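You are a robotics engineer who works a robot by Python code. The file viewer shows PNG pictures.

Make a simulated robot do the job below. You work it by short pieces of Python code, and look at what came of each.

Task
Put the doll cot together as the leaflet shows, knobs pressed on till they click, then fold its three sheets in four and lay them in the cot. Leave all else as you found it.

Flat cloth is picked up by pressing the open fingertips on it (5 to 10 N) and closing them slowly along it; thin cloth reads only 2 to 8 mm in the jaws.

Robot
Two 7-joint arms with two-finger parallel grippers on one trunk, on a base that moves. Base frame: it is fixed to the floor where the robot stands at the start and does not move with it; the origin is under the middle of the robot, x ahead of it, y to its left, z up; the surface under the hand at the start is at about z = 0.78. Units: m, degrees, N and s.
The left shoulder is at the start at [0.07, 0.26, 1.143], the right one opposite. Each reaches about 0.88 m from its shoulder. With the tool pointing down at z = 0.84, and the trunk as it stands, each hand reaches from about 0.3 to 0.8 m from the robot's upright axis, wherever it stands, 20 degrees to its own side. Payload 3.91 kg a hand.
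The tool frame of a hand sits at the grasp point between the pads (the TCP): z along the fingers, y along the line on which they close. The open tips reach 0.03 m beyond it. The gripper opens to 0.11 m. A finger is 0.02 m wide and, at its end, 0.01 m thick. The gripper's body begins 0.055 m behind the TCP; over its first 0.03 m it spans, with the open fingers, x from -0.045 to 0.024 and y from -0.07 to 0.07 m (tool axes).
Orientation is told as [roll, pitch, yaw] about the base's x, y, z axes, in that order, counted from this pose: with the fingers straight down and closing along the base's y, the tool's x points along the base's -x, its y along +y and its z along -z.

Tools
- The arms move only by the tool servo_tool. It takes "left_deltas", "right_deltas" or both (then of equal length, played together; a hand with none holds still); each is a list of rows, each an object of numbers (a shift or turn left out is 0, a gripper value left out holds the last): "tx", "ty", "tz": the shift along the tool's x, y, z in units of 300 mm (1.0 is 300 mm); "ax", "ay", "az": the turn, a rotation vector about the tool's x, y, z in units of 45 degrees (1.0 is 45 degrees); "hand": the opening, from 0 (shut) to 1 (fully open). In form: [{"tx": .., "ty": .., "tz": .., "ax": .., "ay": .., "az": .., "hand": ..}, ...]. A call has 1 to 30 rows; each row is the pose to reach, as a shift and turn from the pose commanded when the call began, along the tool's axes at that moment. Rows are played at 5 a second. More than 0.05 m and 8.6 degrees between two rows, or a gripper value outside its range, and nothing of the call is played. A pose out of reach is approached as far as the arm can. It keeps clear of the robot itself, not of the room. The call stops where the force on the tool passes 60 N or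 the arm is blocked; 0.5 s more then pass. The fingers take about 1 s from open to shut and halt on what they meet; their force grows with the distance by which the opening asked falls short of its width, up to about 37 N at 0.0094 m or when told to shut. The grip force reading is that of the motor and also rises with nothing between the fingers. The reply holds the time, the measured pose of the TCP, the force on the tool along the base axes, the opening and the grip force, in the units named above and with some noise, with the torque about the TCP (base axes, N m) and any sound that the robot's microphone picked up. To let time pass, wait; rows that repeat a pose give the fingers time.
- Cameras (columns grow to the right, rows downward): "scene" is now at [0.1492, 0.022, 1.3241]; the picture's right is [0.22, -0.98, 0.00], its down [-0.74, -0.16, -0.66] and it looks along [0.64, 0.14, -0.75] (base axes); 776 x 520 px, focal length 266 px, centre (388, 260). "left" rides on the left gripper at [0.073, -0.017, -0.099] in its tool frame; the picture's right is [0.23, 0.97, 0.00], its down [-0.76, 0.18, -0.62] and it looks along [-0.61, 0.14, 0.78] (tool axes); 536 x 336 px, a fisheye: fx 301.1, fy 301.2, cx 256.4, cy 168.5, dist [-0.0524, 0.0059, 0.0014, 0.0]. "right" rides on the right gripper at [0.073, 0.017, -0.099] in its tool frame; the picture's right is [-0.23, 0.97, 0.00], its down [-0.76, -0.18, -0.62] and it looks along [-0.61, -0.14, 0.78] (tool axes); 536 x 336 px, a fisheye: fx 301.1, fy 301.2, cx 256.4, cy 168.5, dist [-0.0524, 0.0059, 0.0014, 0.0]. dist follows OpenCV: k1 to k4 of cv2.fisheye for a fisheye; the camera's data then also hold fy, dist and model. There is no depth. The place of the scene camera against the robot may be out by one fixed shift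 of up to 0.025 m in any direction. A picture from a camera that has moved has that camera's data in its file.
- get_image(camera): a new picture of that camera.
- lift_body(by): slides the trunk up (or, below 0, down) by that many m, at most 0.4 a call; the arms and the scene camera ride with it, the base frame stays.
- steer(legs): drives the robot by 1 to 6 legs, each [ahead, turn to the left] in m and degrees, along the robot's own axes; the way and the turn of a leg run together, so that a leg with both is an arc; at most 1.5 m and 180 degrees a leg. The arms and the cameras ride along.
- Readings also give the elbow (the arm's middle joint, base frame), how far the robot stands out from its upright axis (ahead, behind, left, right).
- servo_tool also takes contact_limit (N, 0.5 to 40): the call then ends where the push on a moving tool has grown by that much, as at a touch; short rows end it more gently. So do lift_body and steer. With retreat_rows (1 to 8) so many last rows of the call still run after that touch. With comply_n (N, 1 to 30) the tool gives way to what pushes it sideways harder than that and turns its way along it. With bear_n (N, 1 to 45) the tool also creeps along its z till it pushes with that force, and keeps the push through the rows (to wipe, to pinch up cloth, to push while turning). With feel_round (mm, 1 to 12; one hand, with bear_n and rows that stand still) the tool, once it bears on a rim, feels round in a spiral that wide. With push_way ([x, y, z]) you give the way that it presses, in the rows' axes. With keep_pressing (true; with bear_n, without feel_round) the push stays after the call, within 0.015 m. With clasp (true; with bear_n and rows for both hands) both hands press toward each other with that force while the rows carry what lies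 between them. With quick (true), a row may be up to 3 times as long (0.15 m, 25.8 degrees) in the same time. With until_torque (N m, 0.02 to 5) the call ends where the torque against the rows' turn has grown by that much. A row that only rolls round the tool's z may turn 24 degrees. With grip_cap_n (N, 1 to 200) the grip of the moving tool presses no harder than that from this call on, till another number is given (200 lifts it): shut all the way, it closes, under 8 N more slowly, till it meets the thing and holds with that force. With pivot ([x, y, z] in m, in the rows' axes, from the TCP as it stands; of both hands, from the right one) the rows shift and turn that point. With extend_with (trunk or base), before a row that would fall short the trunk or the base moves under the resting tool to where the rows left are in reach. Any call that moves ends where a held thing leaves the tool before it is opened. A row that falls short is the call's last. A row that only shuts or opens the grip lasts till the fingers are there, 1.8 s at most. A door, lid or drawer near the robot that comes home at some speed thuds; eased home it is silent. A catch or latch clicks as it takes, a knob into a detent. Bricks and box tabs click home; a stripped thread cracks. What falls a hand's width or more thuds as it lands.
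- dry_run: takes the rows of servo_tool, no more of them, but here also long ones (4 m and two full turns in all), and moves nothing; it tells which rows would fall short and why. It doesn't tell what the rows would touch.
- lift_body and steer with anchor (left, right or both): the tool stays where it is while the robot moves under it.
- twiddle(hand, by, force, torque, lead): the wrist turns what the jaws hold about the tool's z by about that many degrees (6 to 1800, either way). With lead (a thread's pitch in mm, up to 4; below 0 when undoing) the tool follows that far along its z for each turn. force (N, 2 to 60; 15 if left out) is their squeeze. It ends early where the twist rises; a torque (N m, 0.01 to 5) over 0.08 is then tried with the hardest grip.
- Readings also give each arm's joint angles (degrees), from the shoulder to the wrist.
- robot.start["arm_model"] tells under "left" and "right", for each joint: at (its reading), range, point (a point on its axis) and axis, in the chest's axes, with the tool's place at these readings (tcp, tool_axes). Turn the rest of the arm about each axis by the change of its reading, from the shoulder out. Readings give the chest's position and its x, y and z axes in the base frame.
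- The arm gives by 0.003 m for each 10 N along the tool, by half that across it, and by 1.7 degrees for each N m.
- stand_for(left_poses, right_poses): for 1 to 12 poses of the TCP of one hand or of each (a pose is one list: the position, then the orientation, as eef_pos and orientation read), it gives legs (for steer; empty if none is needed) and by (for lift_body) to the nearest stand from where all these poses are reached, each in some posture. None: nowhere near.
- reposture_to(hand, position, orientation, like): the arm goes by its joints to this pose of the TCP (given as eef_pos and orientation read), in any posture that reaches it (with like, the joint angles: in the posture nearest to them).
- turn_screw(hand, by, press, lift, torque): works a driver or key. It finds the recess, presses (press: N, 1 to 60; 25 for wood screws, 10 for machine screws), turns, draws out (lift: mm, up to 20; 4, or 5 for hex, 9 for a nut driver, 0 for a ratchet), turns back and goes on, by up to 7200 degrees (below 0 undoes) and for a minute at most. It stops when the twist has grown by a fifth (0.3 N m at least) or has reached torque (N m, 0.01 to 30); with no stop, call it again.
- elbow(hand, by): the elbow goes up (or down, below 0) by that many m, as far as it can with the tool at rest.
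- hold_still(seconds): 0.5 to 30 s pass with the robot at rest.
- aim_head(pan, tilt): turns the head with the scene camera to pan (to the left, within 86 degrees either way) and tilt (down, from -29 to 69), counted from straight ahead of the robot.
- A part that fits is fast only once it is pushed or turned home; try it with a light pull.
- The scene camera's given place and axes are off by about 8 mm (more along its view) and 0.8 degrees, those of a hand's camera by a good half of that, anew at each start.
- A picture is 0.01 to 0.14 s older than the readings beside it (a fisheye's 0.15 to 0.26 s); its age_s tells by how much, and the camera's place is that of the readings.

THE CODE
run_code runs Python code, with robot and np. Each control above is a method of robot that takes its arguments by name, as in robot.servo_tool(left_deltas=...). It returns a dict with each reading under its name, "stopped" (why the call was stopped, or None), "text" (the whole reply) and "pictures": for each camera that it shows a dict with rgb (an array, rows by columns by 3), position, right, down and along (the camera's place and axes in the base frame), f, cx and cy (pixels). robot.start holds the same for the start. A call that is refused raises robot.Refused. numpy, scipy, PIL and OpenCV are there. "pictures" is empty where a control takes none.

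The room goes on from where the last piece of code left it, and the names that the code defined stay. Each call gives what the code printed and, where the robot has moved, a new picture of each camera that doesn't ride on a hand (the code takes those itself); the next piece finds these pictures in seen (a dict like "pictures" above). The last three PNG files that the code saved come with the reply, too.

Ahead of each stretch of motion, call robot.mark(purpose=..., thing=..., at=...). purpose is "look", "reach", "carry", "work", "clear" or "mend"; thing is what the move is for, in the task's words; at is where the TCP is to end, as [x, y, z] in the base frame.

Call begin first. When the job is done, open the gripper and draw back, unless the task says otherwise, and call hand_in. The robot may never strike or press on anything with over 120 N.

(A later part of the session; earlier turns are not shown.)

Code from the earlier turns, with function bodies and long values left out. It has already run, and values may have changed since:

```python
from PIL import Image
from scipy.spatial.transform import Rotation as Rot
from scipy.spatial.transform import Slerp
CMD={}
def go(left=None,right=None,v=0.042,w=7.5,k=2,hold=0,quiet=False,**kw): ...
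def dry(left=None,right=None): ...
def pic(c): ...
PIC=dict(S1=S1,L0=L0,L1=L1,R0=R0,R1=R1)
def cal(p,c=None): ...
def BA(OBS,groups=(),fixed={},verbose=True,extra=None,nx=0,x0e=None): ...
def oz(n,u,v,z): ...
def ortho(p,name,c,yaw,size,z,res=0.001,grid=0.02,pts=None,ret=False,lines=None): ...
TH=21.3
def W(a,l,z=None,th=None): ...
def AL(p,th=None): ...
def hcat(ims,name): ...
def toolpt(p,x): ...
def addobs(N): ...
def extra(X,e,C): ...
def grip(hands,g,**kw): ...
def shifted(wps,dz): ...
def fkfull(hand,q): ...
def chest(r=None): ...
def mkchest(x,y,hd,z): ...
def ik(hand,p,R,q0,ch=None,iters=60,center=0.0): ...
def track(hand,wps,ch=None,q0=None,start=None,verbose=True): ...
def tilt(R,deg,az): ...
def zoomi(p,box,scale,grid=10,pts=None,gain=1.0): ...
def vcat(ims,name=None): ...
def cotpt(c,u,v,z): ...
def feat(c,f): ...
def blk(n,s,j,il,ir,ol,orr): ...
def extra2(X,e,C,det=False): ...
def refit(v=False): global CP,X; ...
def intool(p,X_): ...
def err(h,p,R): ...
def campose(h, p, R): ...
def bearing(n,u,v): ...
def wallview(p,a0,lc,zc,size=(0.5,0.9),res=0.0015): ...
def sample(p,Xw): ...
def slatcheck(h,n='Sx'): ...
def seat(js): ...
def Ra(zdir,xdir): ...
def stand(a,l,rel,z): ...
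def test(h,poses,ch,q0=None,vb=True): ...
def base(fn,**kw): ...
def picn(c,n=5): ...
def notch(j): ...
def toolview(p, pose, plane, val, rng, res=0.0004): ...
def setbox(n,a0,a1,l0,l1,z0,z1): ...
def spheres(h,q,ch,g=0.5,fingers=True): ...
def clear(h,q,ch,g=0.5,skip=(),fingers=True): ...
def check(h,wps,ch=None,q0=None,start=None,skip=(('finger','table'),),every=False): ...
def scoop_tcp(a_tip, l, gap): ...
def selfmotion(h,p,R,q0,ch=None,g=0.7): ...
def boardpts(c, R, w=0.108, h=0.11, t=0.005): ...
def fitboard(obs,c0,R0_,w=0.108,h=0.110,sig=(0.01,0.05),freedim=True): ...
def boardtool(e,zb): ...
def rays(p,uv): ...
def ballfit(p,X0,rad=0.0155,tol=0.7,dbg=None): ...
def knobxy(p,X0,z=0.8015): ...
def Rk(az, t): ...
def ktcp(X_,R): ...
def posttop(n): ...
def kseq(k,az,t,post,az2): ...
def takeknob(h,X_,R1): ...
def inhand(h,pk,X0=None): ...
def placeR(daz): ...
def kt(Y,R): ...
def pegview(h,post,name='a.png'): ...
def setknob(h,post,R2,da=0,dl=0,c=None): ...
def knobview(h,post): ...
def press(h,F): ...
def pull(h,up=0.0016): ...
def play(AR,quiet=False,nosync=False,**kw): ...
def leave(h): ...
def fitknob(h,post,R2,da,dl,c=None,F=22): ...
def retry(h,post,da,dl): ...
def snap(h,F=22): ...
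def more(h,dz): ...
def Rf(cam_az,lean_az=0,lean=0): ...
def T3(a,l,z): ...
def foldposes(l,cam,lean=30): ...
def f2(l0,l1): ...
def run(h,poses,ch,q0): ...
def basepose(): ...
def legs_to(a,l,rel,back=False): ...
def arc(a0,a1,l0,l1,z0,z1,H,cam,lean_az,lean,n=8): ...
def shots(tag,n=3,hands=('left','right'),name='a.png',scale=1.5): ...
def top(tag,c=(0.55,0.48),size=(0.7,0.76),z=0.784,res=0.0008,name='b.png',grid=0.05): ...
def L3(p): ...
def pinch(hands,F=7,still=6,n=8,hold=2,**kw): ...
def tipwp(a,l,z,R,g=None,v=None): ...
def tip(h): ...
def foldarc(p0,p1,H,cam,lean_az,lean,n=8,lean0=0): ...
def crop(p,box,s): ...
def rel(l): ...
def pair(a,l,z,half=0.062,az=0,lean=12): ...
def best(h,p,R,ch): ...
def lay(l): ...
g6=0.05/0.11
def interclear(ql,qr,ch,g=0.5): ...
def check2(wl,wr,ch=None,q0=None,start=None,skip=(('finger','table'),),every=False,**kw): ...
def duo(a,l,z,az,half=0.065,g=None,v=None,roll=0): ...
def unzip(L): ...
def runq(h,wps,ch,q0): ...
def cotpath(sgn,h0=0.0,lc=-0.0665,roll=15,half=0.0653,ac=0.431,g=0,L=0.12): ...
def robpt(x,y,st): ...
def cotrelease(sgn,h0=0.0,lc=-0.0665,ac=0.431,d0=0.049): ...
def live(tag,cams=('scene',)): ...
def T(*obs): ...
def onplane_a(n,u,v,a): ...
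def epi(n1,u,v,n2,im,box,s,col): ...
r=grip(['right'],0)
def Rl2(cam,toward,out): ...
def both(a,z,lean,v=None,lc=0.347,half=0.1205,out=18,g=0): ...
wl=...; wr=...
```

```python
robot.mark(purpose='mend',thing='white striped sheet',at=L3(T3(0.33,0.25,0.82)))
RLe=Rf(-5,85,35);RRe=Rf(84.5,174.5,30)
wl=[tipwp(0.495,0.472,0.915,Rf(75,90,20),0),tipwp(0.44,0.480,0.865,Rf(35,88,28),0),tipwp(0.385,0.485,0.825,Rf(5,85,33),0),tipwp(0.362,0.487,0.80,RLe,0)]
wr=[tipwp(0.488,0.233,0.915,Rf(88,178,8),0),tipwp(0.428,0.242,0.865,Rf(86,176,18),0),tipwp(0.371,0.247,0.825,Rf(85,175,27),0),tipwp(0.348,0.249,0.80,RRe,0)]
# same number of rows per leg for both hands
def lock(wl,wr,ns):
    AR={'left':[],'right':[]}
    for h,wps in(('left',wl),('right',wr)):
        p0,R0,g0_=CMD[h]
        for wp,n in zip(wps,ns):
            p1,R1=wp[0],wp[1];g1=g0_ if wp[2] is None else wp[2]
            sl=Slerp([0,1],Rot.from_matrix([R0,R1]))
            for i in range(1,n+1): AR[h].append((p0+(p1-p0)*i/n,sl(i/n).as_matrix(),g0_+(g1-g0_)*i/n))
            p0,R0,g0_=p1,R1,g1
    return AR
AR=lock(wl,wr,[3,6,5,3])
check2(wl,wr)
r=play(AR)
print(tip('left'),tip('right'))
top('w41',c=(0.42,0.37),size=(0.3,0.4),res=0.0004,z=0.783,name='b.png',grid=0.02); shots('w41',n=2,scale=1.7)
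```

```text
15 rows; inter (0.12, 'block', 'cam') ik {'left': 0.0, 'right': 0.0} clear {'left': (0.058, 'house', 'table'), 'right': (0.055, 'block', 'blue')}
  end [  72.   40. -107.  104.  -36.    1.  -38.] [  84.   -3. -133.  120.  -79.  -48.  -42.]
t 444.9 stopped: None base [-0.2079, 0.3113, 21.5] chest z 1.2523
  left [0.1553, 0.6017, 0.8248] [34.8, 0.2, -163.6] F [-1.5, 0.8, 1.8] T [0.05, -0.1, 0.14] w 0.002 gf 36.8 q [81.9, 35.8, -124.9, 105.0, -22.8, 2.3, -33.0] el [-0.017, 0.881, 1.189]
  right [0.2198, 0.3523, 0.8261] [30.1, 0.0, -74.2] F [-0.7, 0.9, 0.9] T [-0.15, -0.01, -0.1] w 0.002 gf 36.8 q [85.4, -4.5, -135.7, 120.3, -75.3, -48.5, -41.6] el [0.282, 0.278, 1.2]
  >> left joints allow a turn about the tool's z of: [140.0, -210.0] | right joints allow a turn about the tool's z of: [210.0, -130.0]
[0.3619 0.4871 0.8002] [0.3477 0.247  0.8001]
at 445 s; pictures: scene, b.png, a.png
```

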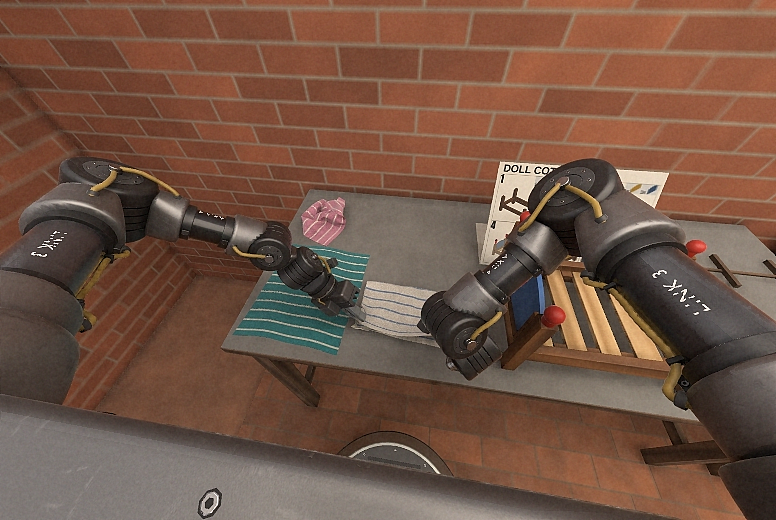

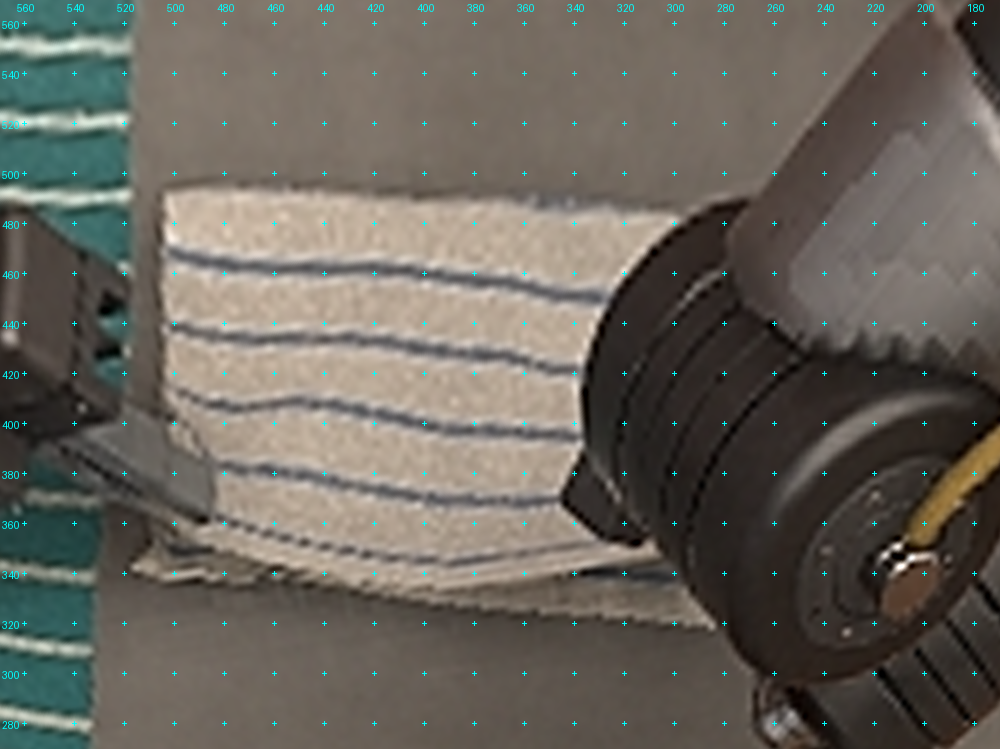

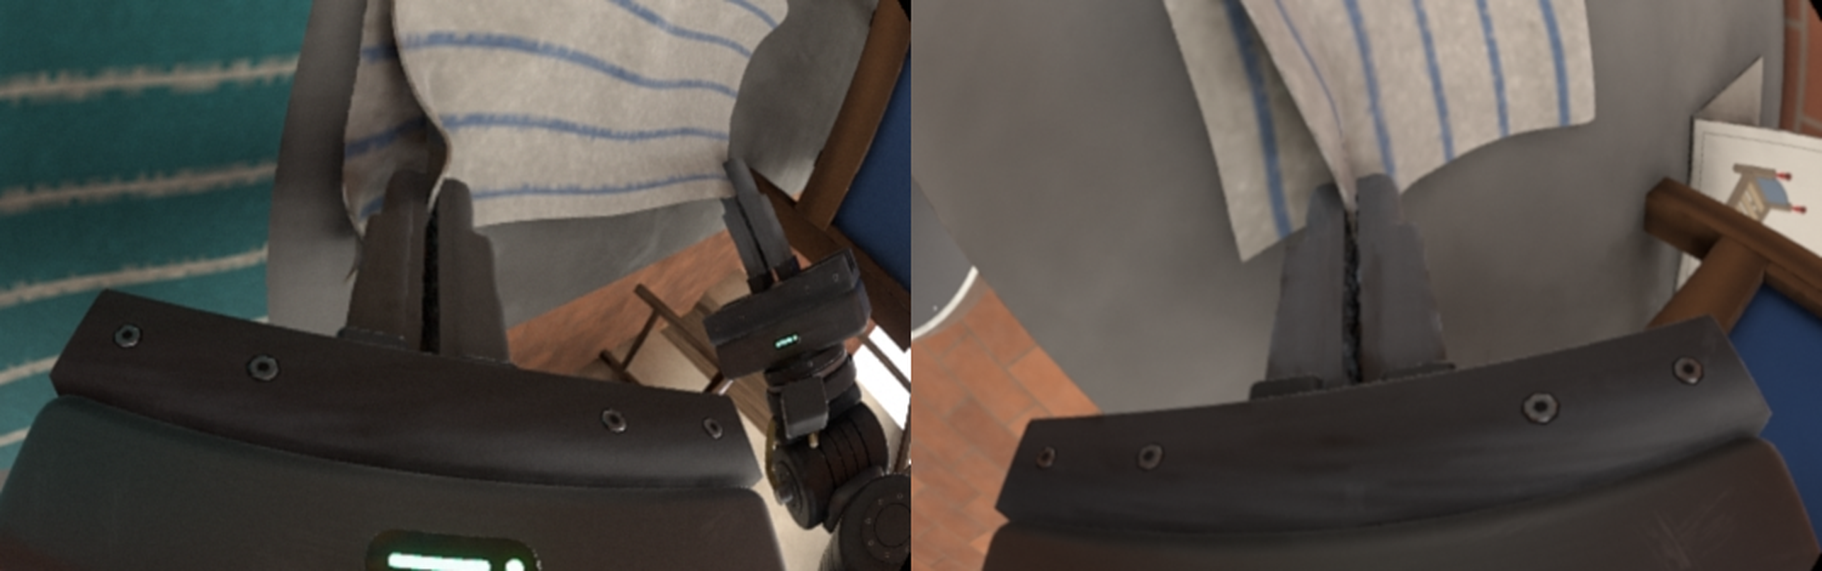

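```python
wl=[tipwp(0.392,0.485,0.84,RLe,0),tipwp(0.386,0.486,0.815,RLe,0),tipwp(0.378,0.486,0.794,RLe,0)]
wr=[tipwp(0.378,0.246,0.84,RRe,0),tipwp(0.372,0.247,0.815,RRe,0),tipwp(0.363,0.2475,0.794,RRe,0)]
r=play(lock(wl,wr,[3,2,2]),quiet=True)
top('w42',c=(0.42,0.37),size=(0.3,0.4),res=0.0004,z=0.783,name='b.png',grid=0.02); shots('w42',n=2,scale=1.7)
```

```text
at 447 s; pictures: scene, b.png, a.png
```

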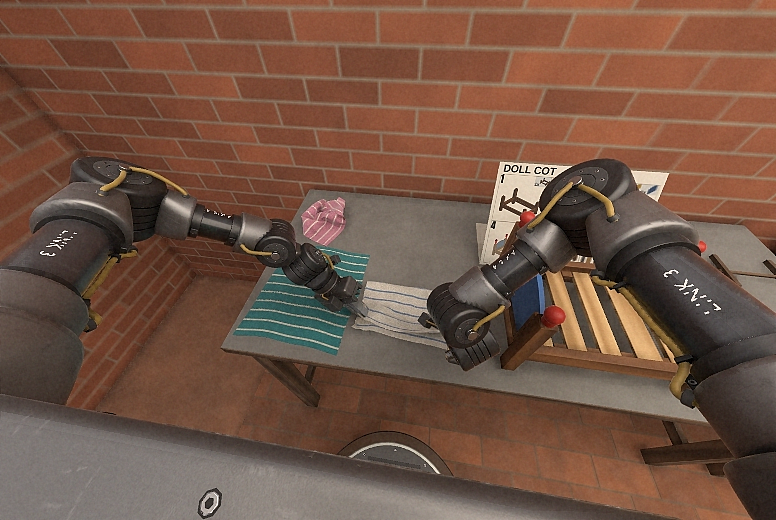

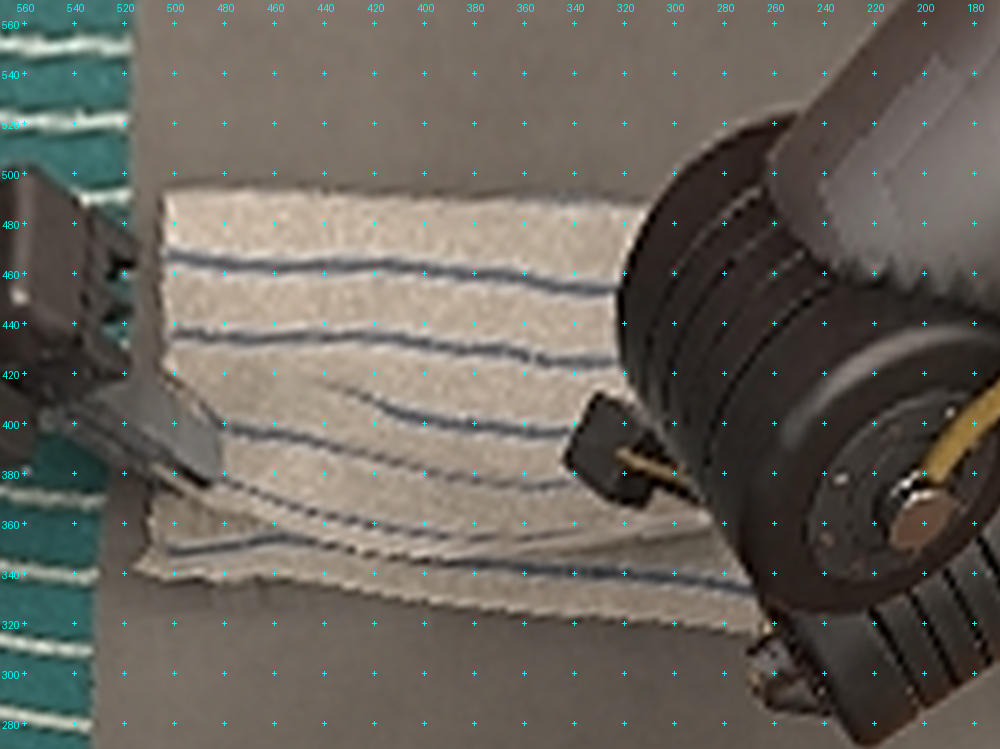

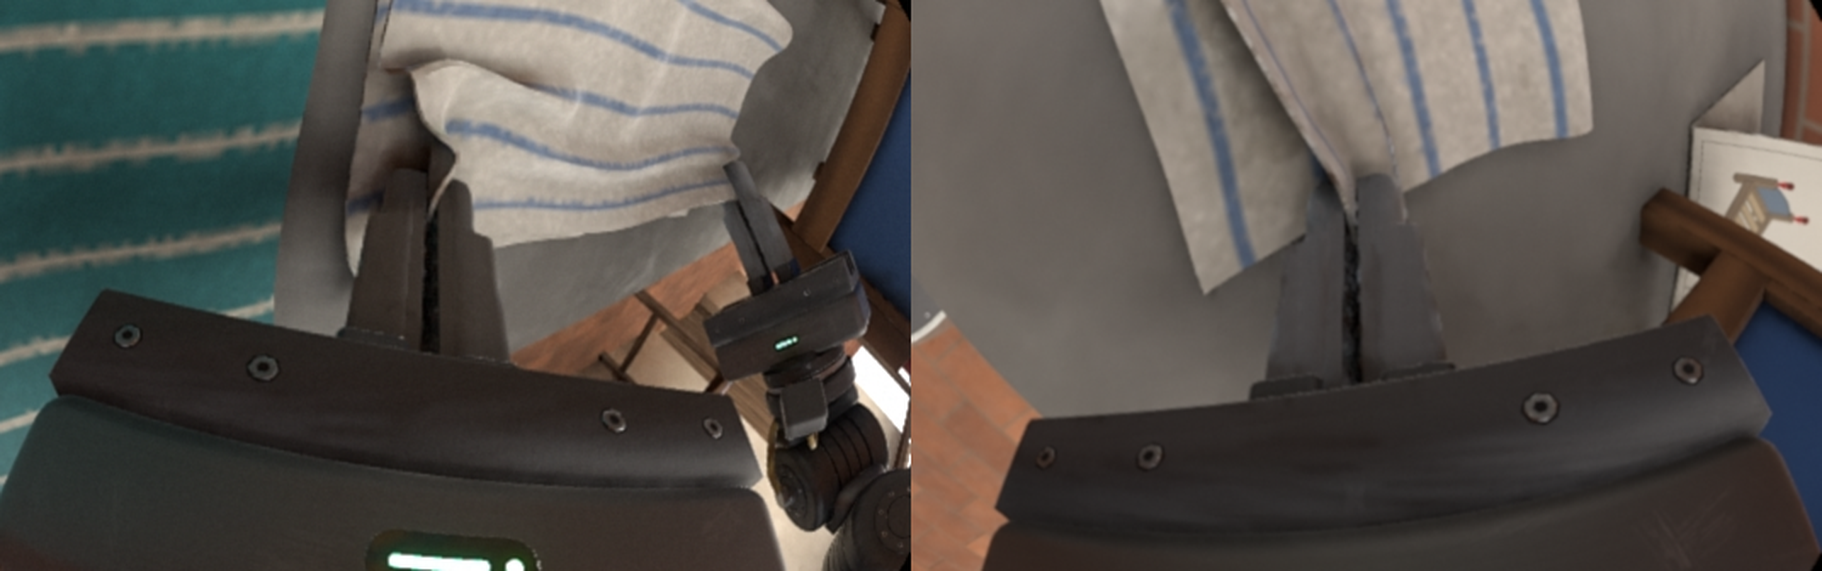

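```python
wl=[tipwp(0.361,0.488,0.7935,RLe,0),tipwp(0.361,0.491,0.7945,RLe,0.14),tipwp(0.361,0.505,0.798,RLe,0.14),tipwp(0.365,0.52,0.83,Rf(-5,85,25),0.14)]
wr=[tipwp(0.347,0.248,0.7935,RRe,0),tipwp(0.344,0.248,0.7945,RRe,0.14),tipwp(0.330,0.249,0.798,RRe,0.14),tipwp(0.325,0.25,0.83,Rf(84,174,20),0.14)]
robot.mark(purpose='clear',thing='white striped sheet',at=L3(T3(0.32,0.25,0.86)))
r=play(lock(wl,wr,[2,3,2,2]),quiet=True)
robot.mark(purpose='reach',thing='white striped sheet',at=L3(T3(0.47,0.365,0.812)))
LF,LN=6,16
wl=[tipwp(0.47,0.47,0.88,Rf(-4,-4,LF),g6)]
wr=[tipwp(0.345,0.275,0.87,Rf(-4,176,LN),g6)]
check2(wl,wr); go(left=wl,right=wr,quiet=True)
top('w43',c=(0.42,0.37),size=(0.3,0.4),res=0.0004,z=0.783,name='b.png',grid=0.02); shots('w43',n=4,scale=1.7)
a=ortho(PIC['Lw43'],None,W(0.41,0.375),TH,(0.24,0.34),0.783,res=0.0004,grid=0.02);b=ortho(PIC['Rw43'],None,W(0.41,0.375),TH,(0.24,0.34),0.783,res=0.0004,grid=0.02)
Image.fromarray(np.hstack([np.array(a),np.array(b)])).save('c.png')
```

```text
14 rows; inter (0.138, 'house', 'cam') ik {'left': 0.0, 'right': 0.0} clear {'left': (0.105, 'house', 'table'), 'right': (0.067, 'block', 'NL')}
  end [  93.    7. -115.   76.  -69.   14.  -24.] [  95.    4. -120.  123.  -70.  -25.   31.]
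at 454 s; pictures: scene, b.png, a.png, c.png
```

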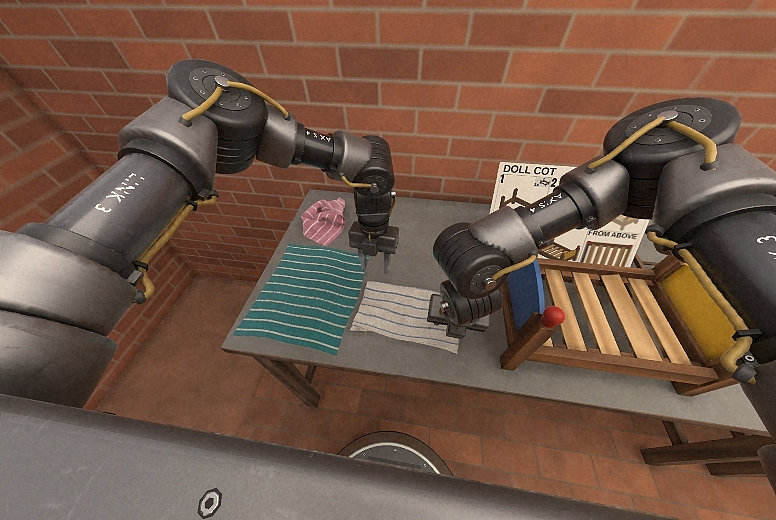

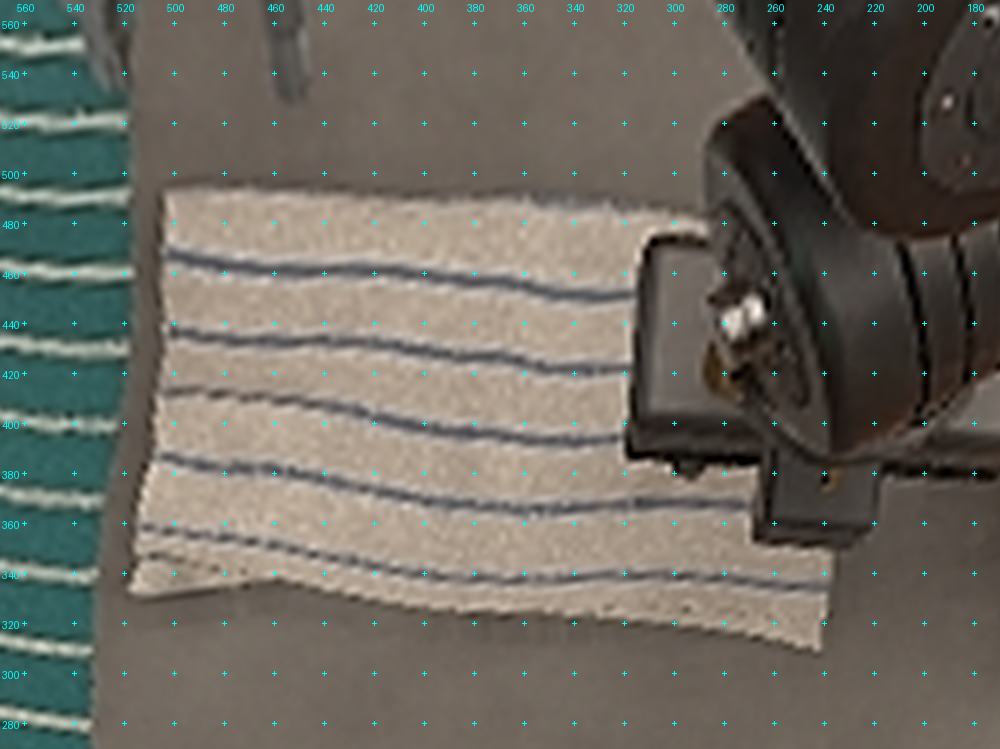

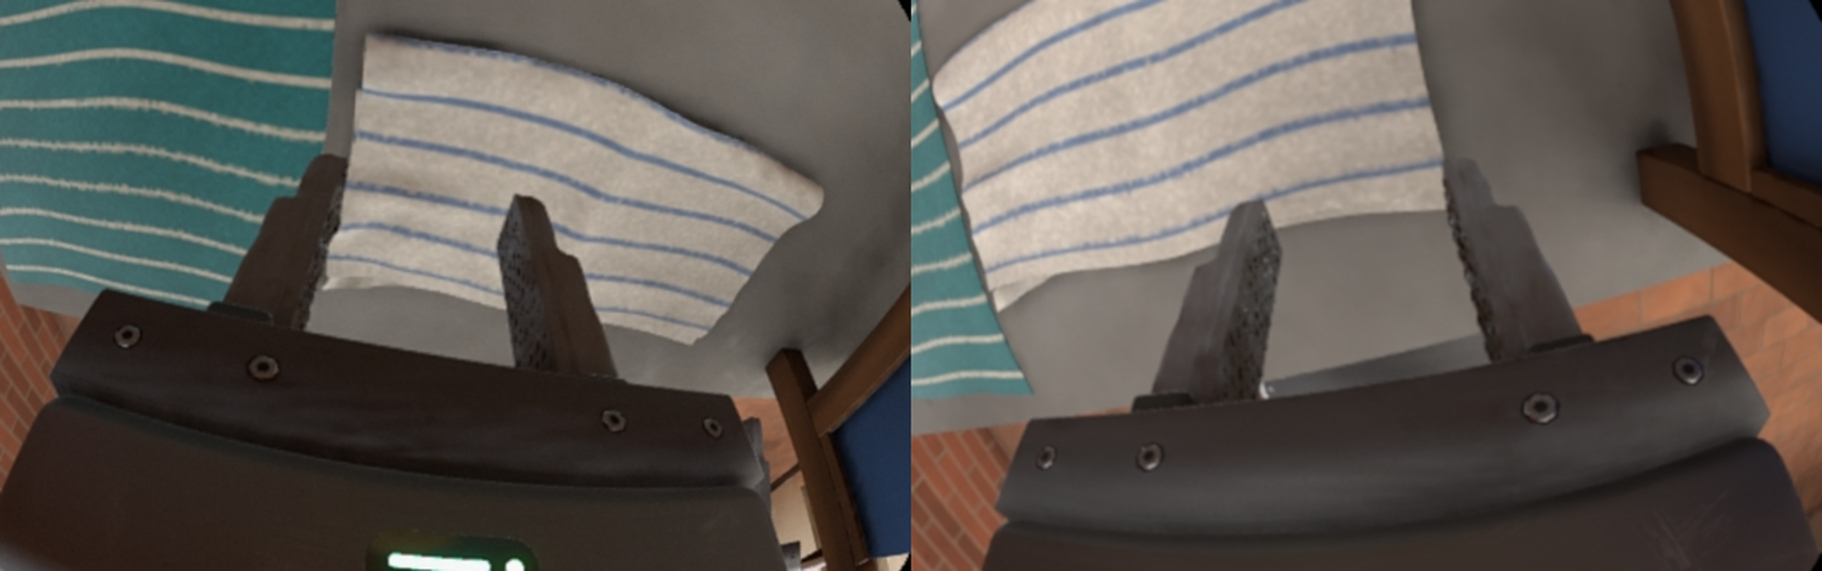

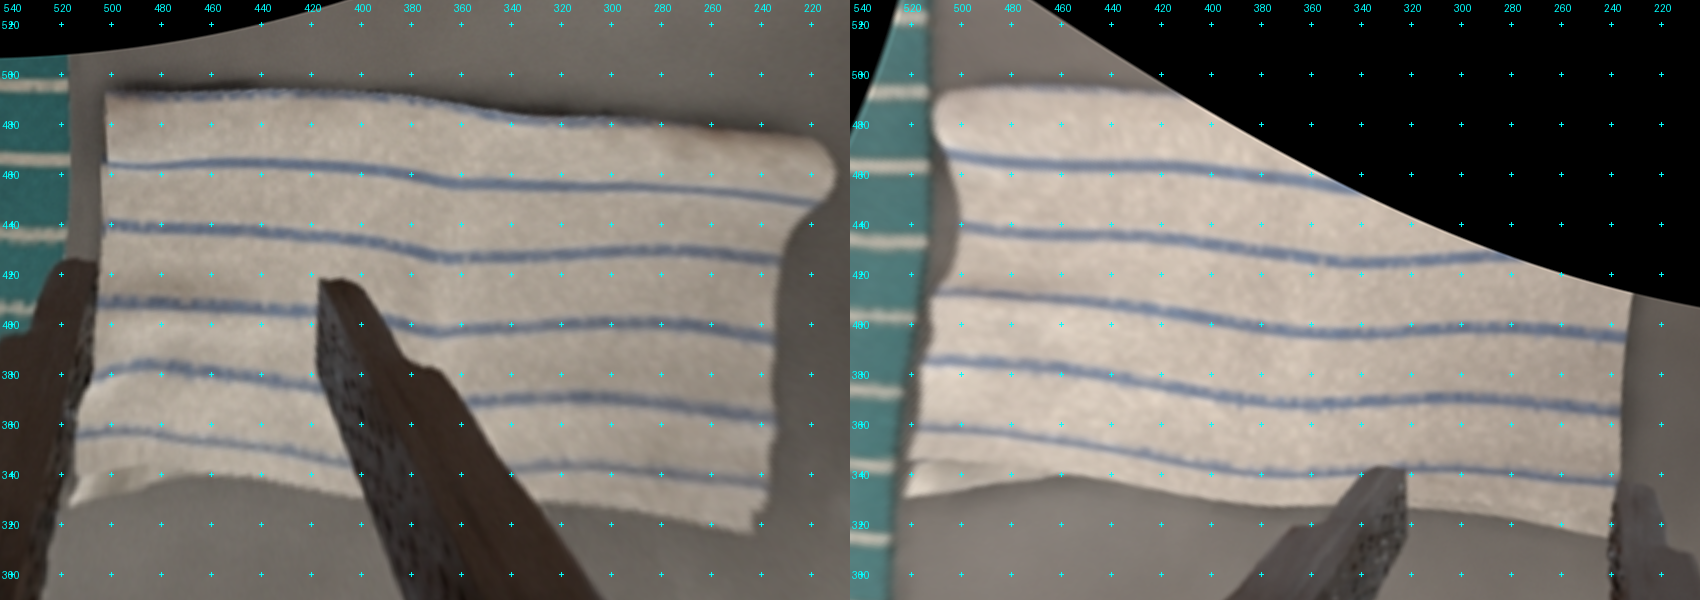

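```python
LF,LN=8,13
g7=0.049/0.11
robot.mark(purpose='reach',thing='white striped sheet',at=L3(T3(0.474,0.373,0.812)))
wl,wr=unzip([duo(0.4085,0.3776,0.82,-4,half=0.063,g=g7),duo(0.4085,0.3776,0.7865,-4,half=0.063,g=g7,v=0.013)])
check2(wl,wr); dry(left=wl,right=wr)
go(left=wl,right=wr,v=0.03,quiet=True)
print(tip('left'),tip('right'))
robot.mark(purpose='work',thing='white striped sheet',at=L3(T3(0.474,0.373,0.812)))
r=pinch(['left','right'],F=8,still=2,n=8,hold=1)
shots('w44',n=3,scale=1.7)
top('w44',c=(0.42,0.37),size=(0.3,0.4),res=0.0004,z=0.783,name='b.png',grid=0.02)
```

```text
8 rows; inter (0.028, 'fore', 'j5') ik {'left': 0.0, 'right': 0.0} clear {'left': (0.086, 'house', 'table'), 'right': (0.086, 'block', 'table')}
  end [  81.  -13. -124.   45.  -65.   22.  -30.] [  82.   -9. -119.   97.  -68.  -23.   21.]
8 rows: every row is in reach
[0.4713 0.3731 0.7878] [0.3458 0.3799 0.7894]
t 465.4 stopped: None base [-0.2079, 0.3113, 21.5] chest z 1.2525
  left [0.307, 0.5193, 0.8147] [0.1, -7.6, -162.7] F [-0.3, -0.7, 9.4] T [0.06, -0.09, 0.01] w 0.007 gf 24.9 q [81.4, -13.1, -124.4, 45.8, -63.8, 22.1, -29.8] el [0.135, 0.606, 1.181]
  right [0.179, 0.4773, 0.8139] [0.2, 13.2, -162.4] F [-0.4, -0.5, 7.6] T [-0.12, -0.02, -0.01] w 0.0097 gf 37.2 q [83.5, -10.1, -122.1, 96.7, -64.9, -22.0, 21.3] el [0.259, 0.313, 1.195]
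  >> left joints allow a turn about the tool's z of: [160.0, -230.0] | right joints allow a turn about the tool's z of: [160.0, -200.0]
at 465 s; pictures: scene, a.png, b.png
```

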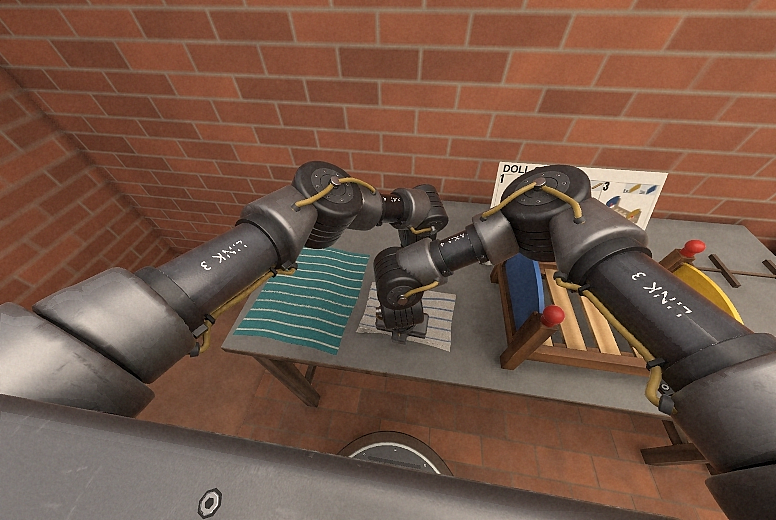

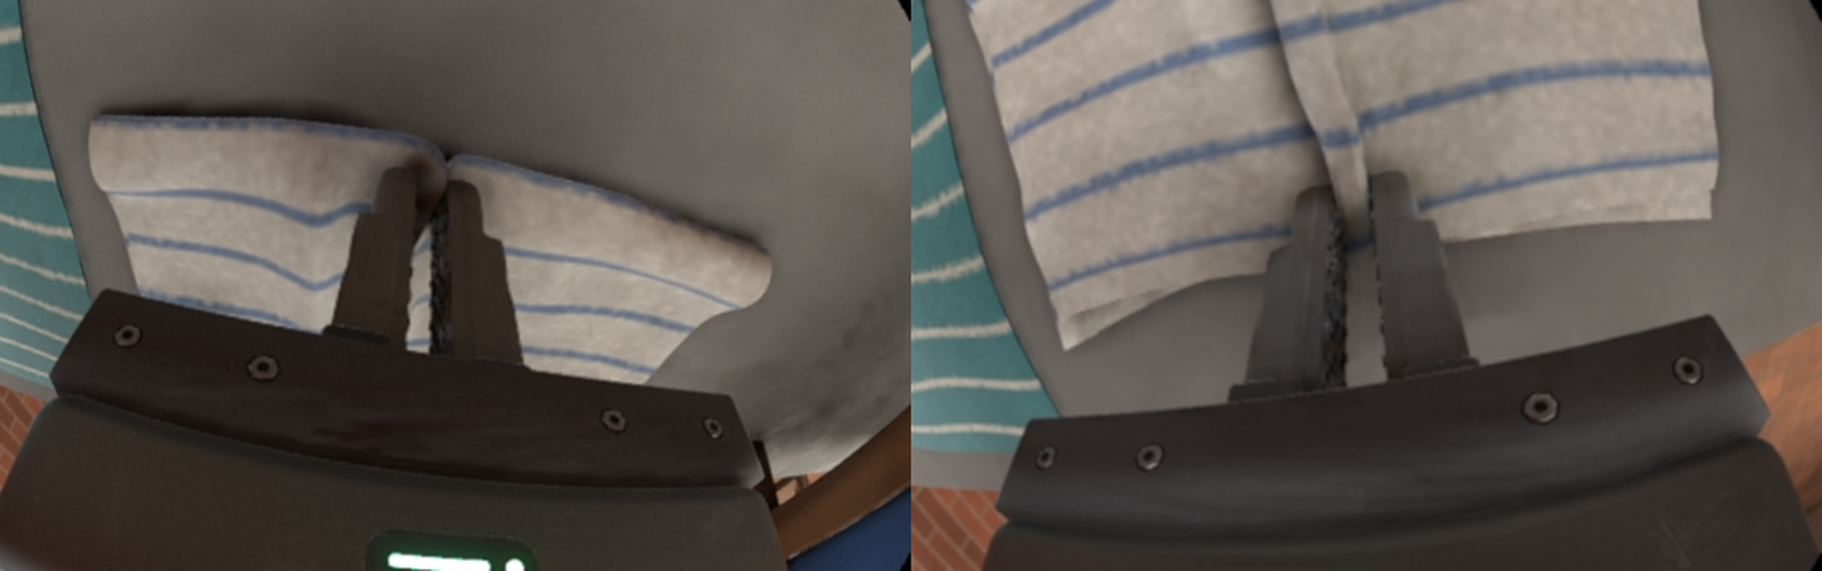

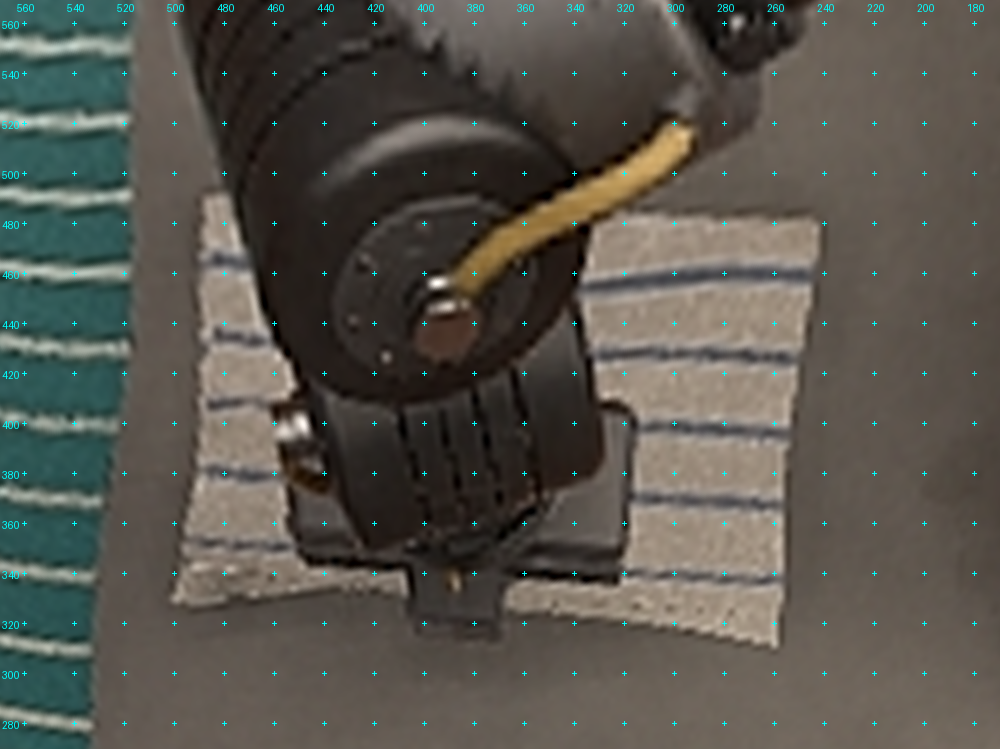

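```python
PIC['Rw44']=picn('right',12);PIC['Lw44']=picn('left',8)
def enh(im,lo=20,hi=200):
    a=np.array(im).astype(float); return Image.fromarray((np.clip((a-lo)/(hi-lo),0,1)**0.8*255).astype(np.uint8))
a=enh(crop('Rw44',(200,20,320,200),5));b=enh(crop('Lw44',(195,50,315,230),5),5,160);c_=enh(crop('Rw14',(200,20,320,200),5))
Image.fromarray(np.hstack([np.array(a),np.array(b),np.array(c_)])).save('a.png')
```

```text
at 465 s; pictures: a.png
```

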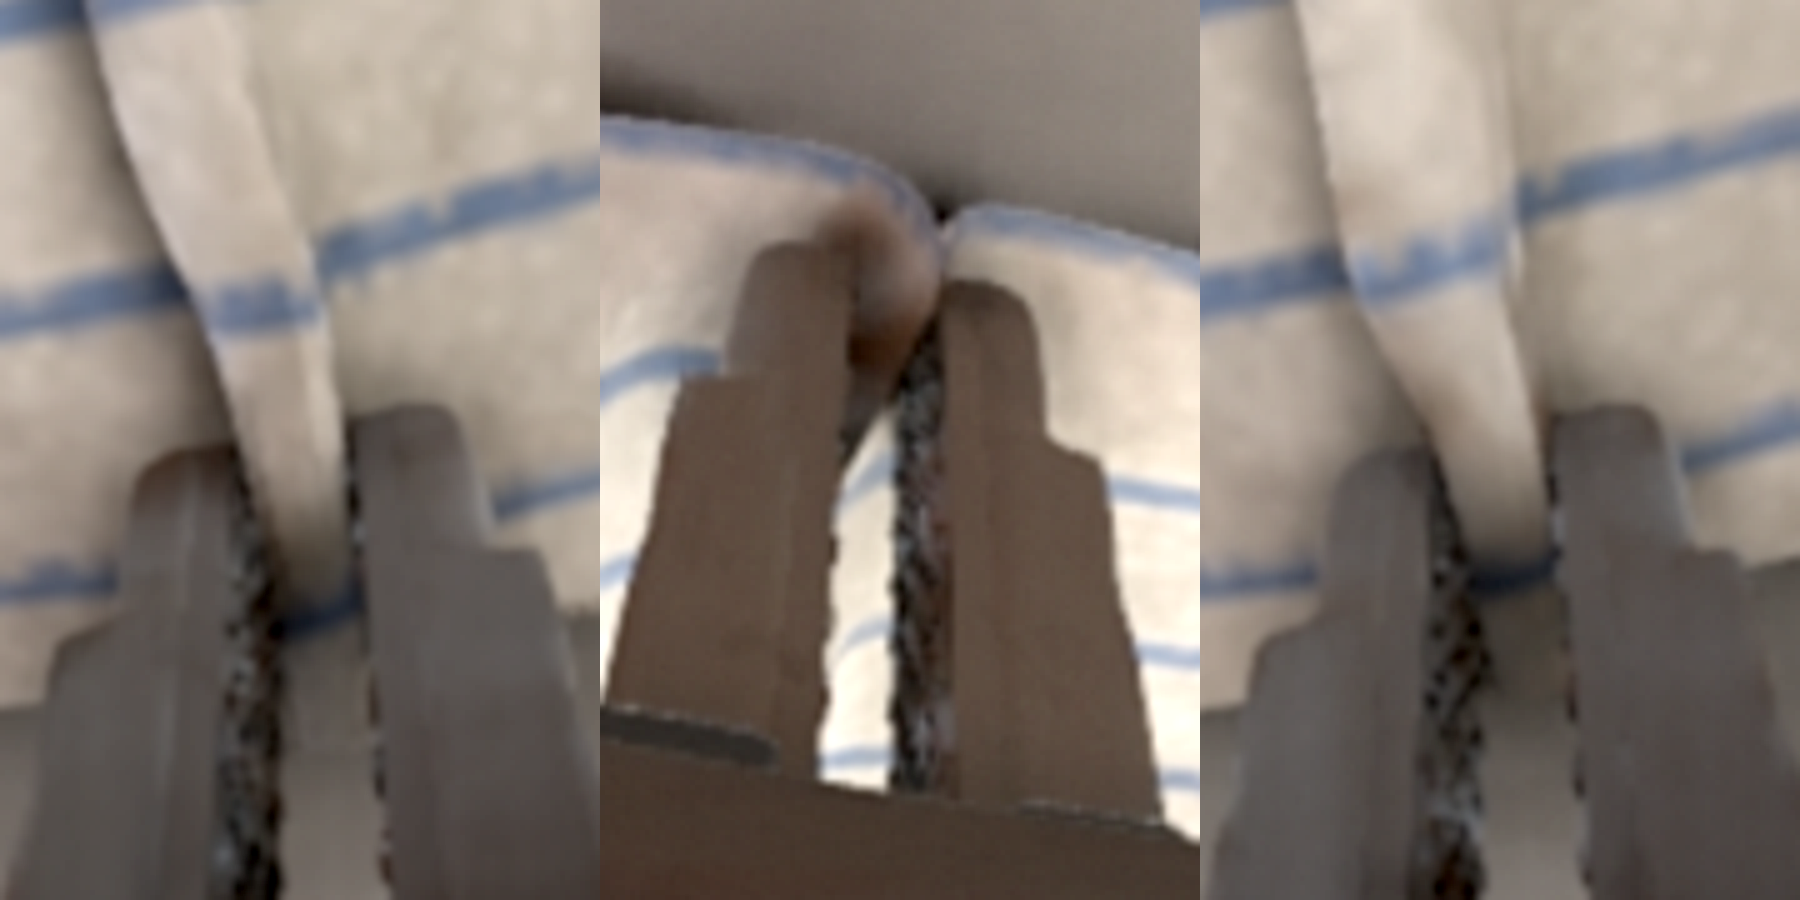

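```python
wl,wr=unzip([duo(0.4085,0.3772,0.828,-4,half=0.063,g=0,v=0.012)])
go(left=wl,right=wr,k=1)
shots('w45',n=4,scale=1.7)
PIC['Sw45']=picn('scene',10); crop('Sw45',(345,280,465,370),10).save('b.png')
```

```text
t 466.9 stopped: None base [-0.2079, 0.3113, 21.5] chest z 1.2525
  left [0.3075, 0.5203, 0.8545] [0.1, -8.3, -162.7] F [-0.8, 0.1, 0.0] T [-0.06, -0.08, 0.0] w 0.0039 gf 36.7 q [86.0, -10.9, -120.8, 51.9, -67.1, 22.1, -28.0] el [0.138, 0.621, 1.211]
  right [0.1779, 0.4798, 0.8569] [0.2, 13.1, -162.9] F [-0.4, 0.5, -0.1] T [-0.06, -0.09, -0.02] w 0.0097 gf 36.5 q [88.2, -9.8, -118.0, 101.7, -69.0, -18.9, 26.0] el [0.263, 0.314, 1.227]
  >> left joints allow a turn about the tool's z of: [160.0, -210.0] | right joints allow a turn about the tool's z of: [150.0, -210.0]
at 467 s; pictures: scene, a.png, b.png
```

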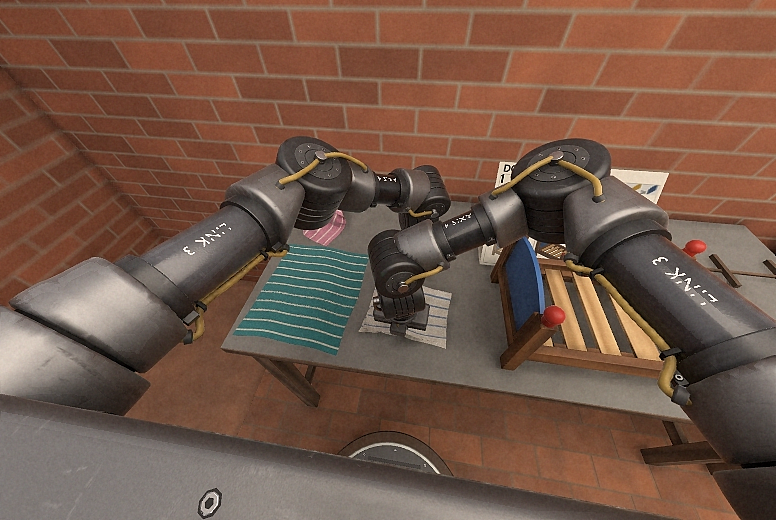

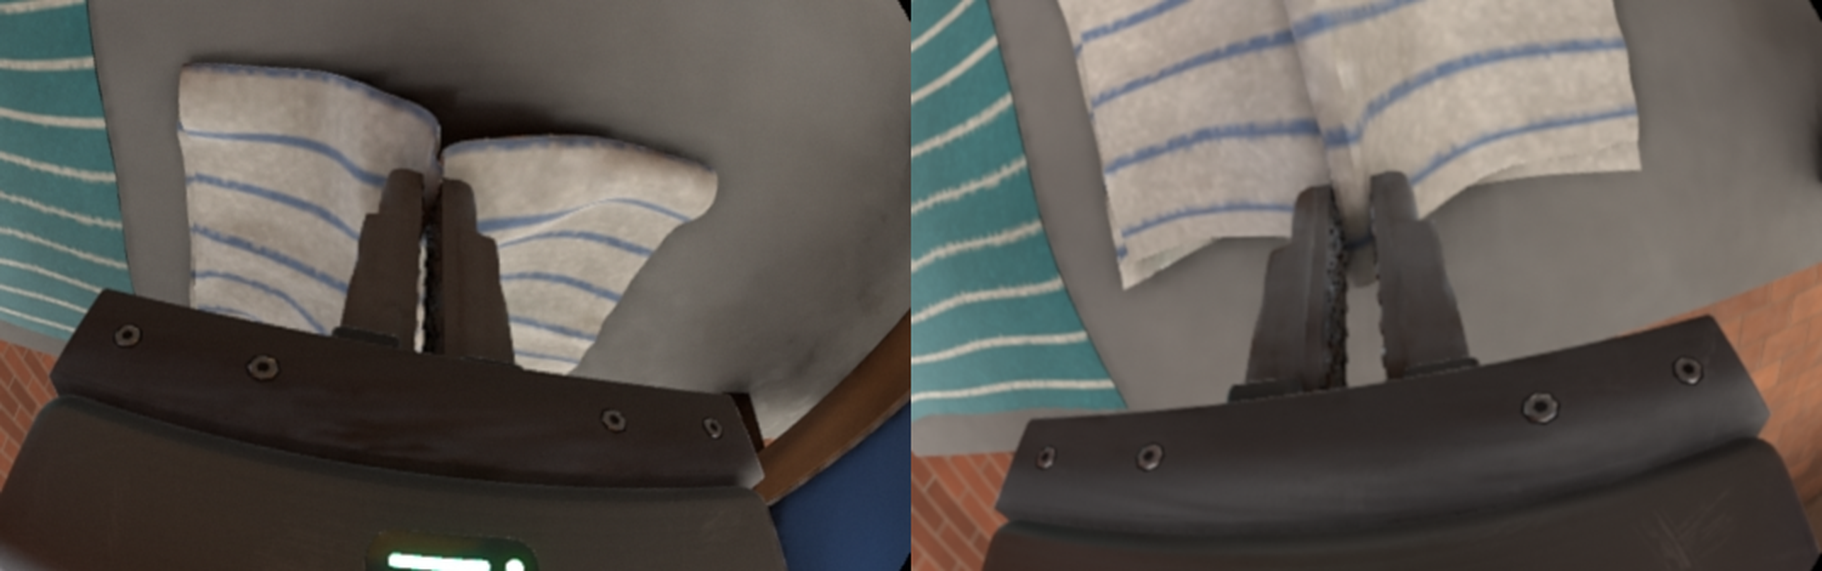

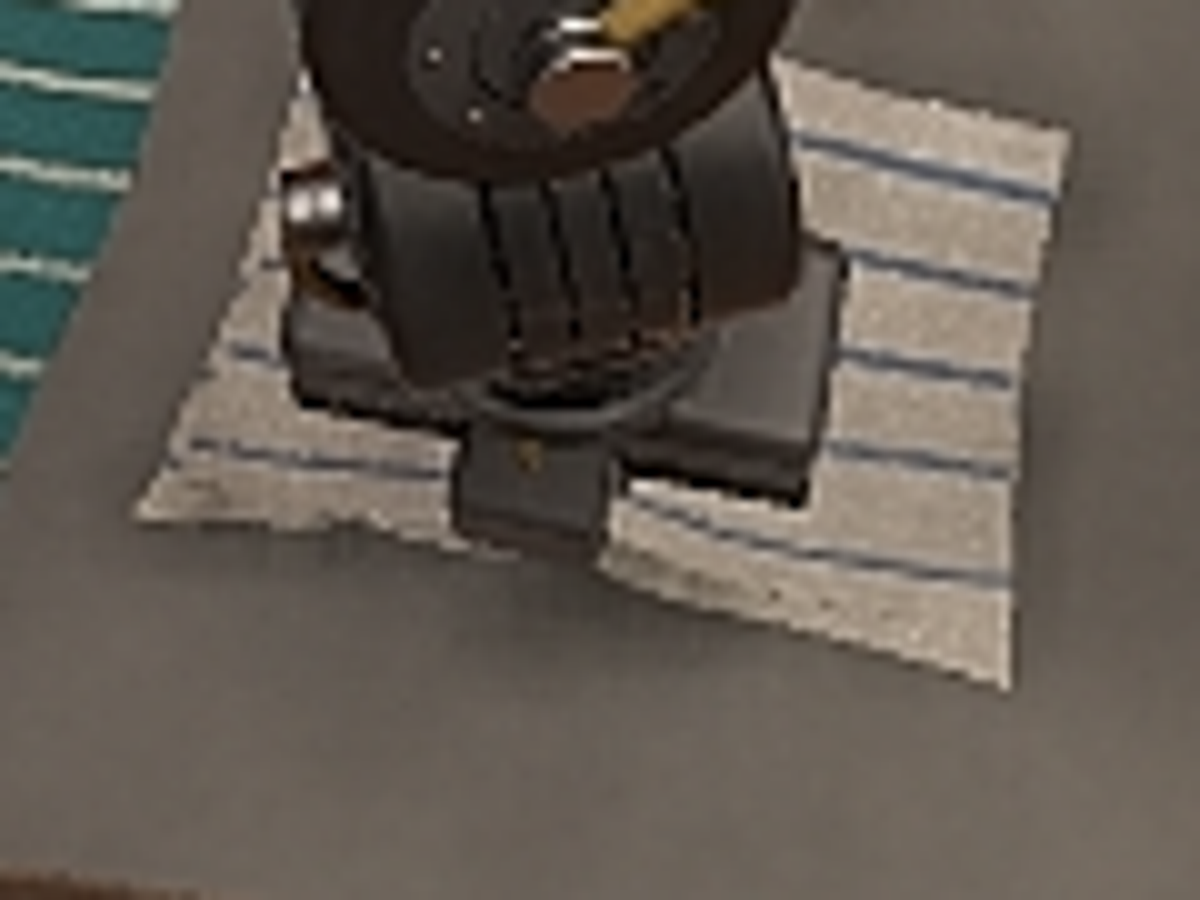

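```python
wl,wr=unzip([duo(0.4085,0.3772,0.863,-4,half=0.063,g=0,v=0.012)])
go(left=wl,right=wr,k=1)
shots('w46',n=4,scale=1.7)
PIC['Sw46']=picn('scene',10); crop('Sw46',(345,280,465,370),10).save('b.png')
```

```text
t 468.2 stopped: None base [-0.2079, 0.3113, 21.5] chest z 1.2525
  left [0.3078, 0.5205, 0.8894] [0.1, -8.3, -162.7] F [-0.7, 0.0, -0.2] T [-0.06, 0.0, -0.01] w 0.0039 gf 37.7 q [89.7, -9.4, -118.1, 56.1, -69.7, 22.4, -26.6] el [0.139, 0.631, 1.236]
  right [0.1776, 0.4792, 0.8912] [0.2, 13.1, -162.9] F [0.3, 0.5, -0.4] T [-0.04, -0.08, -0.01] w 0.0097 gf 36.3 q [92.0, -9.1, -114.8, 105.4, -71.7, -16.0, 28.7] el [0.265, 0.311, 1.253]
  >> left joints allow a turn about the tool's z of: [170.0, -210.0] | right joints allow a turn about the tool's z of: [140.0, -210.0]
at 468 s; pictures: scene, a.png, b.png
```

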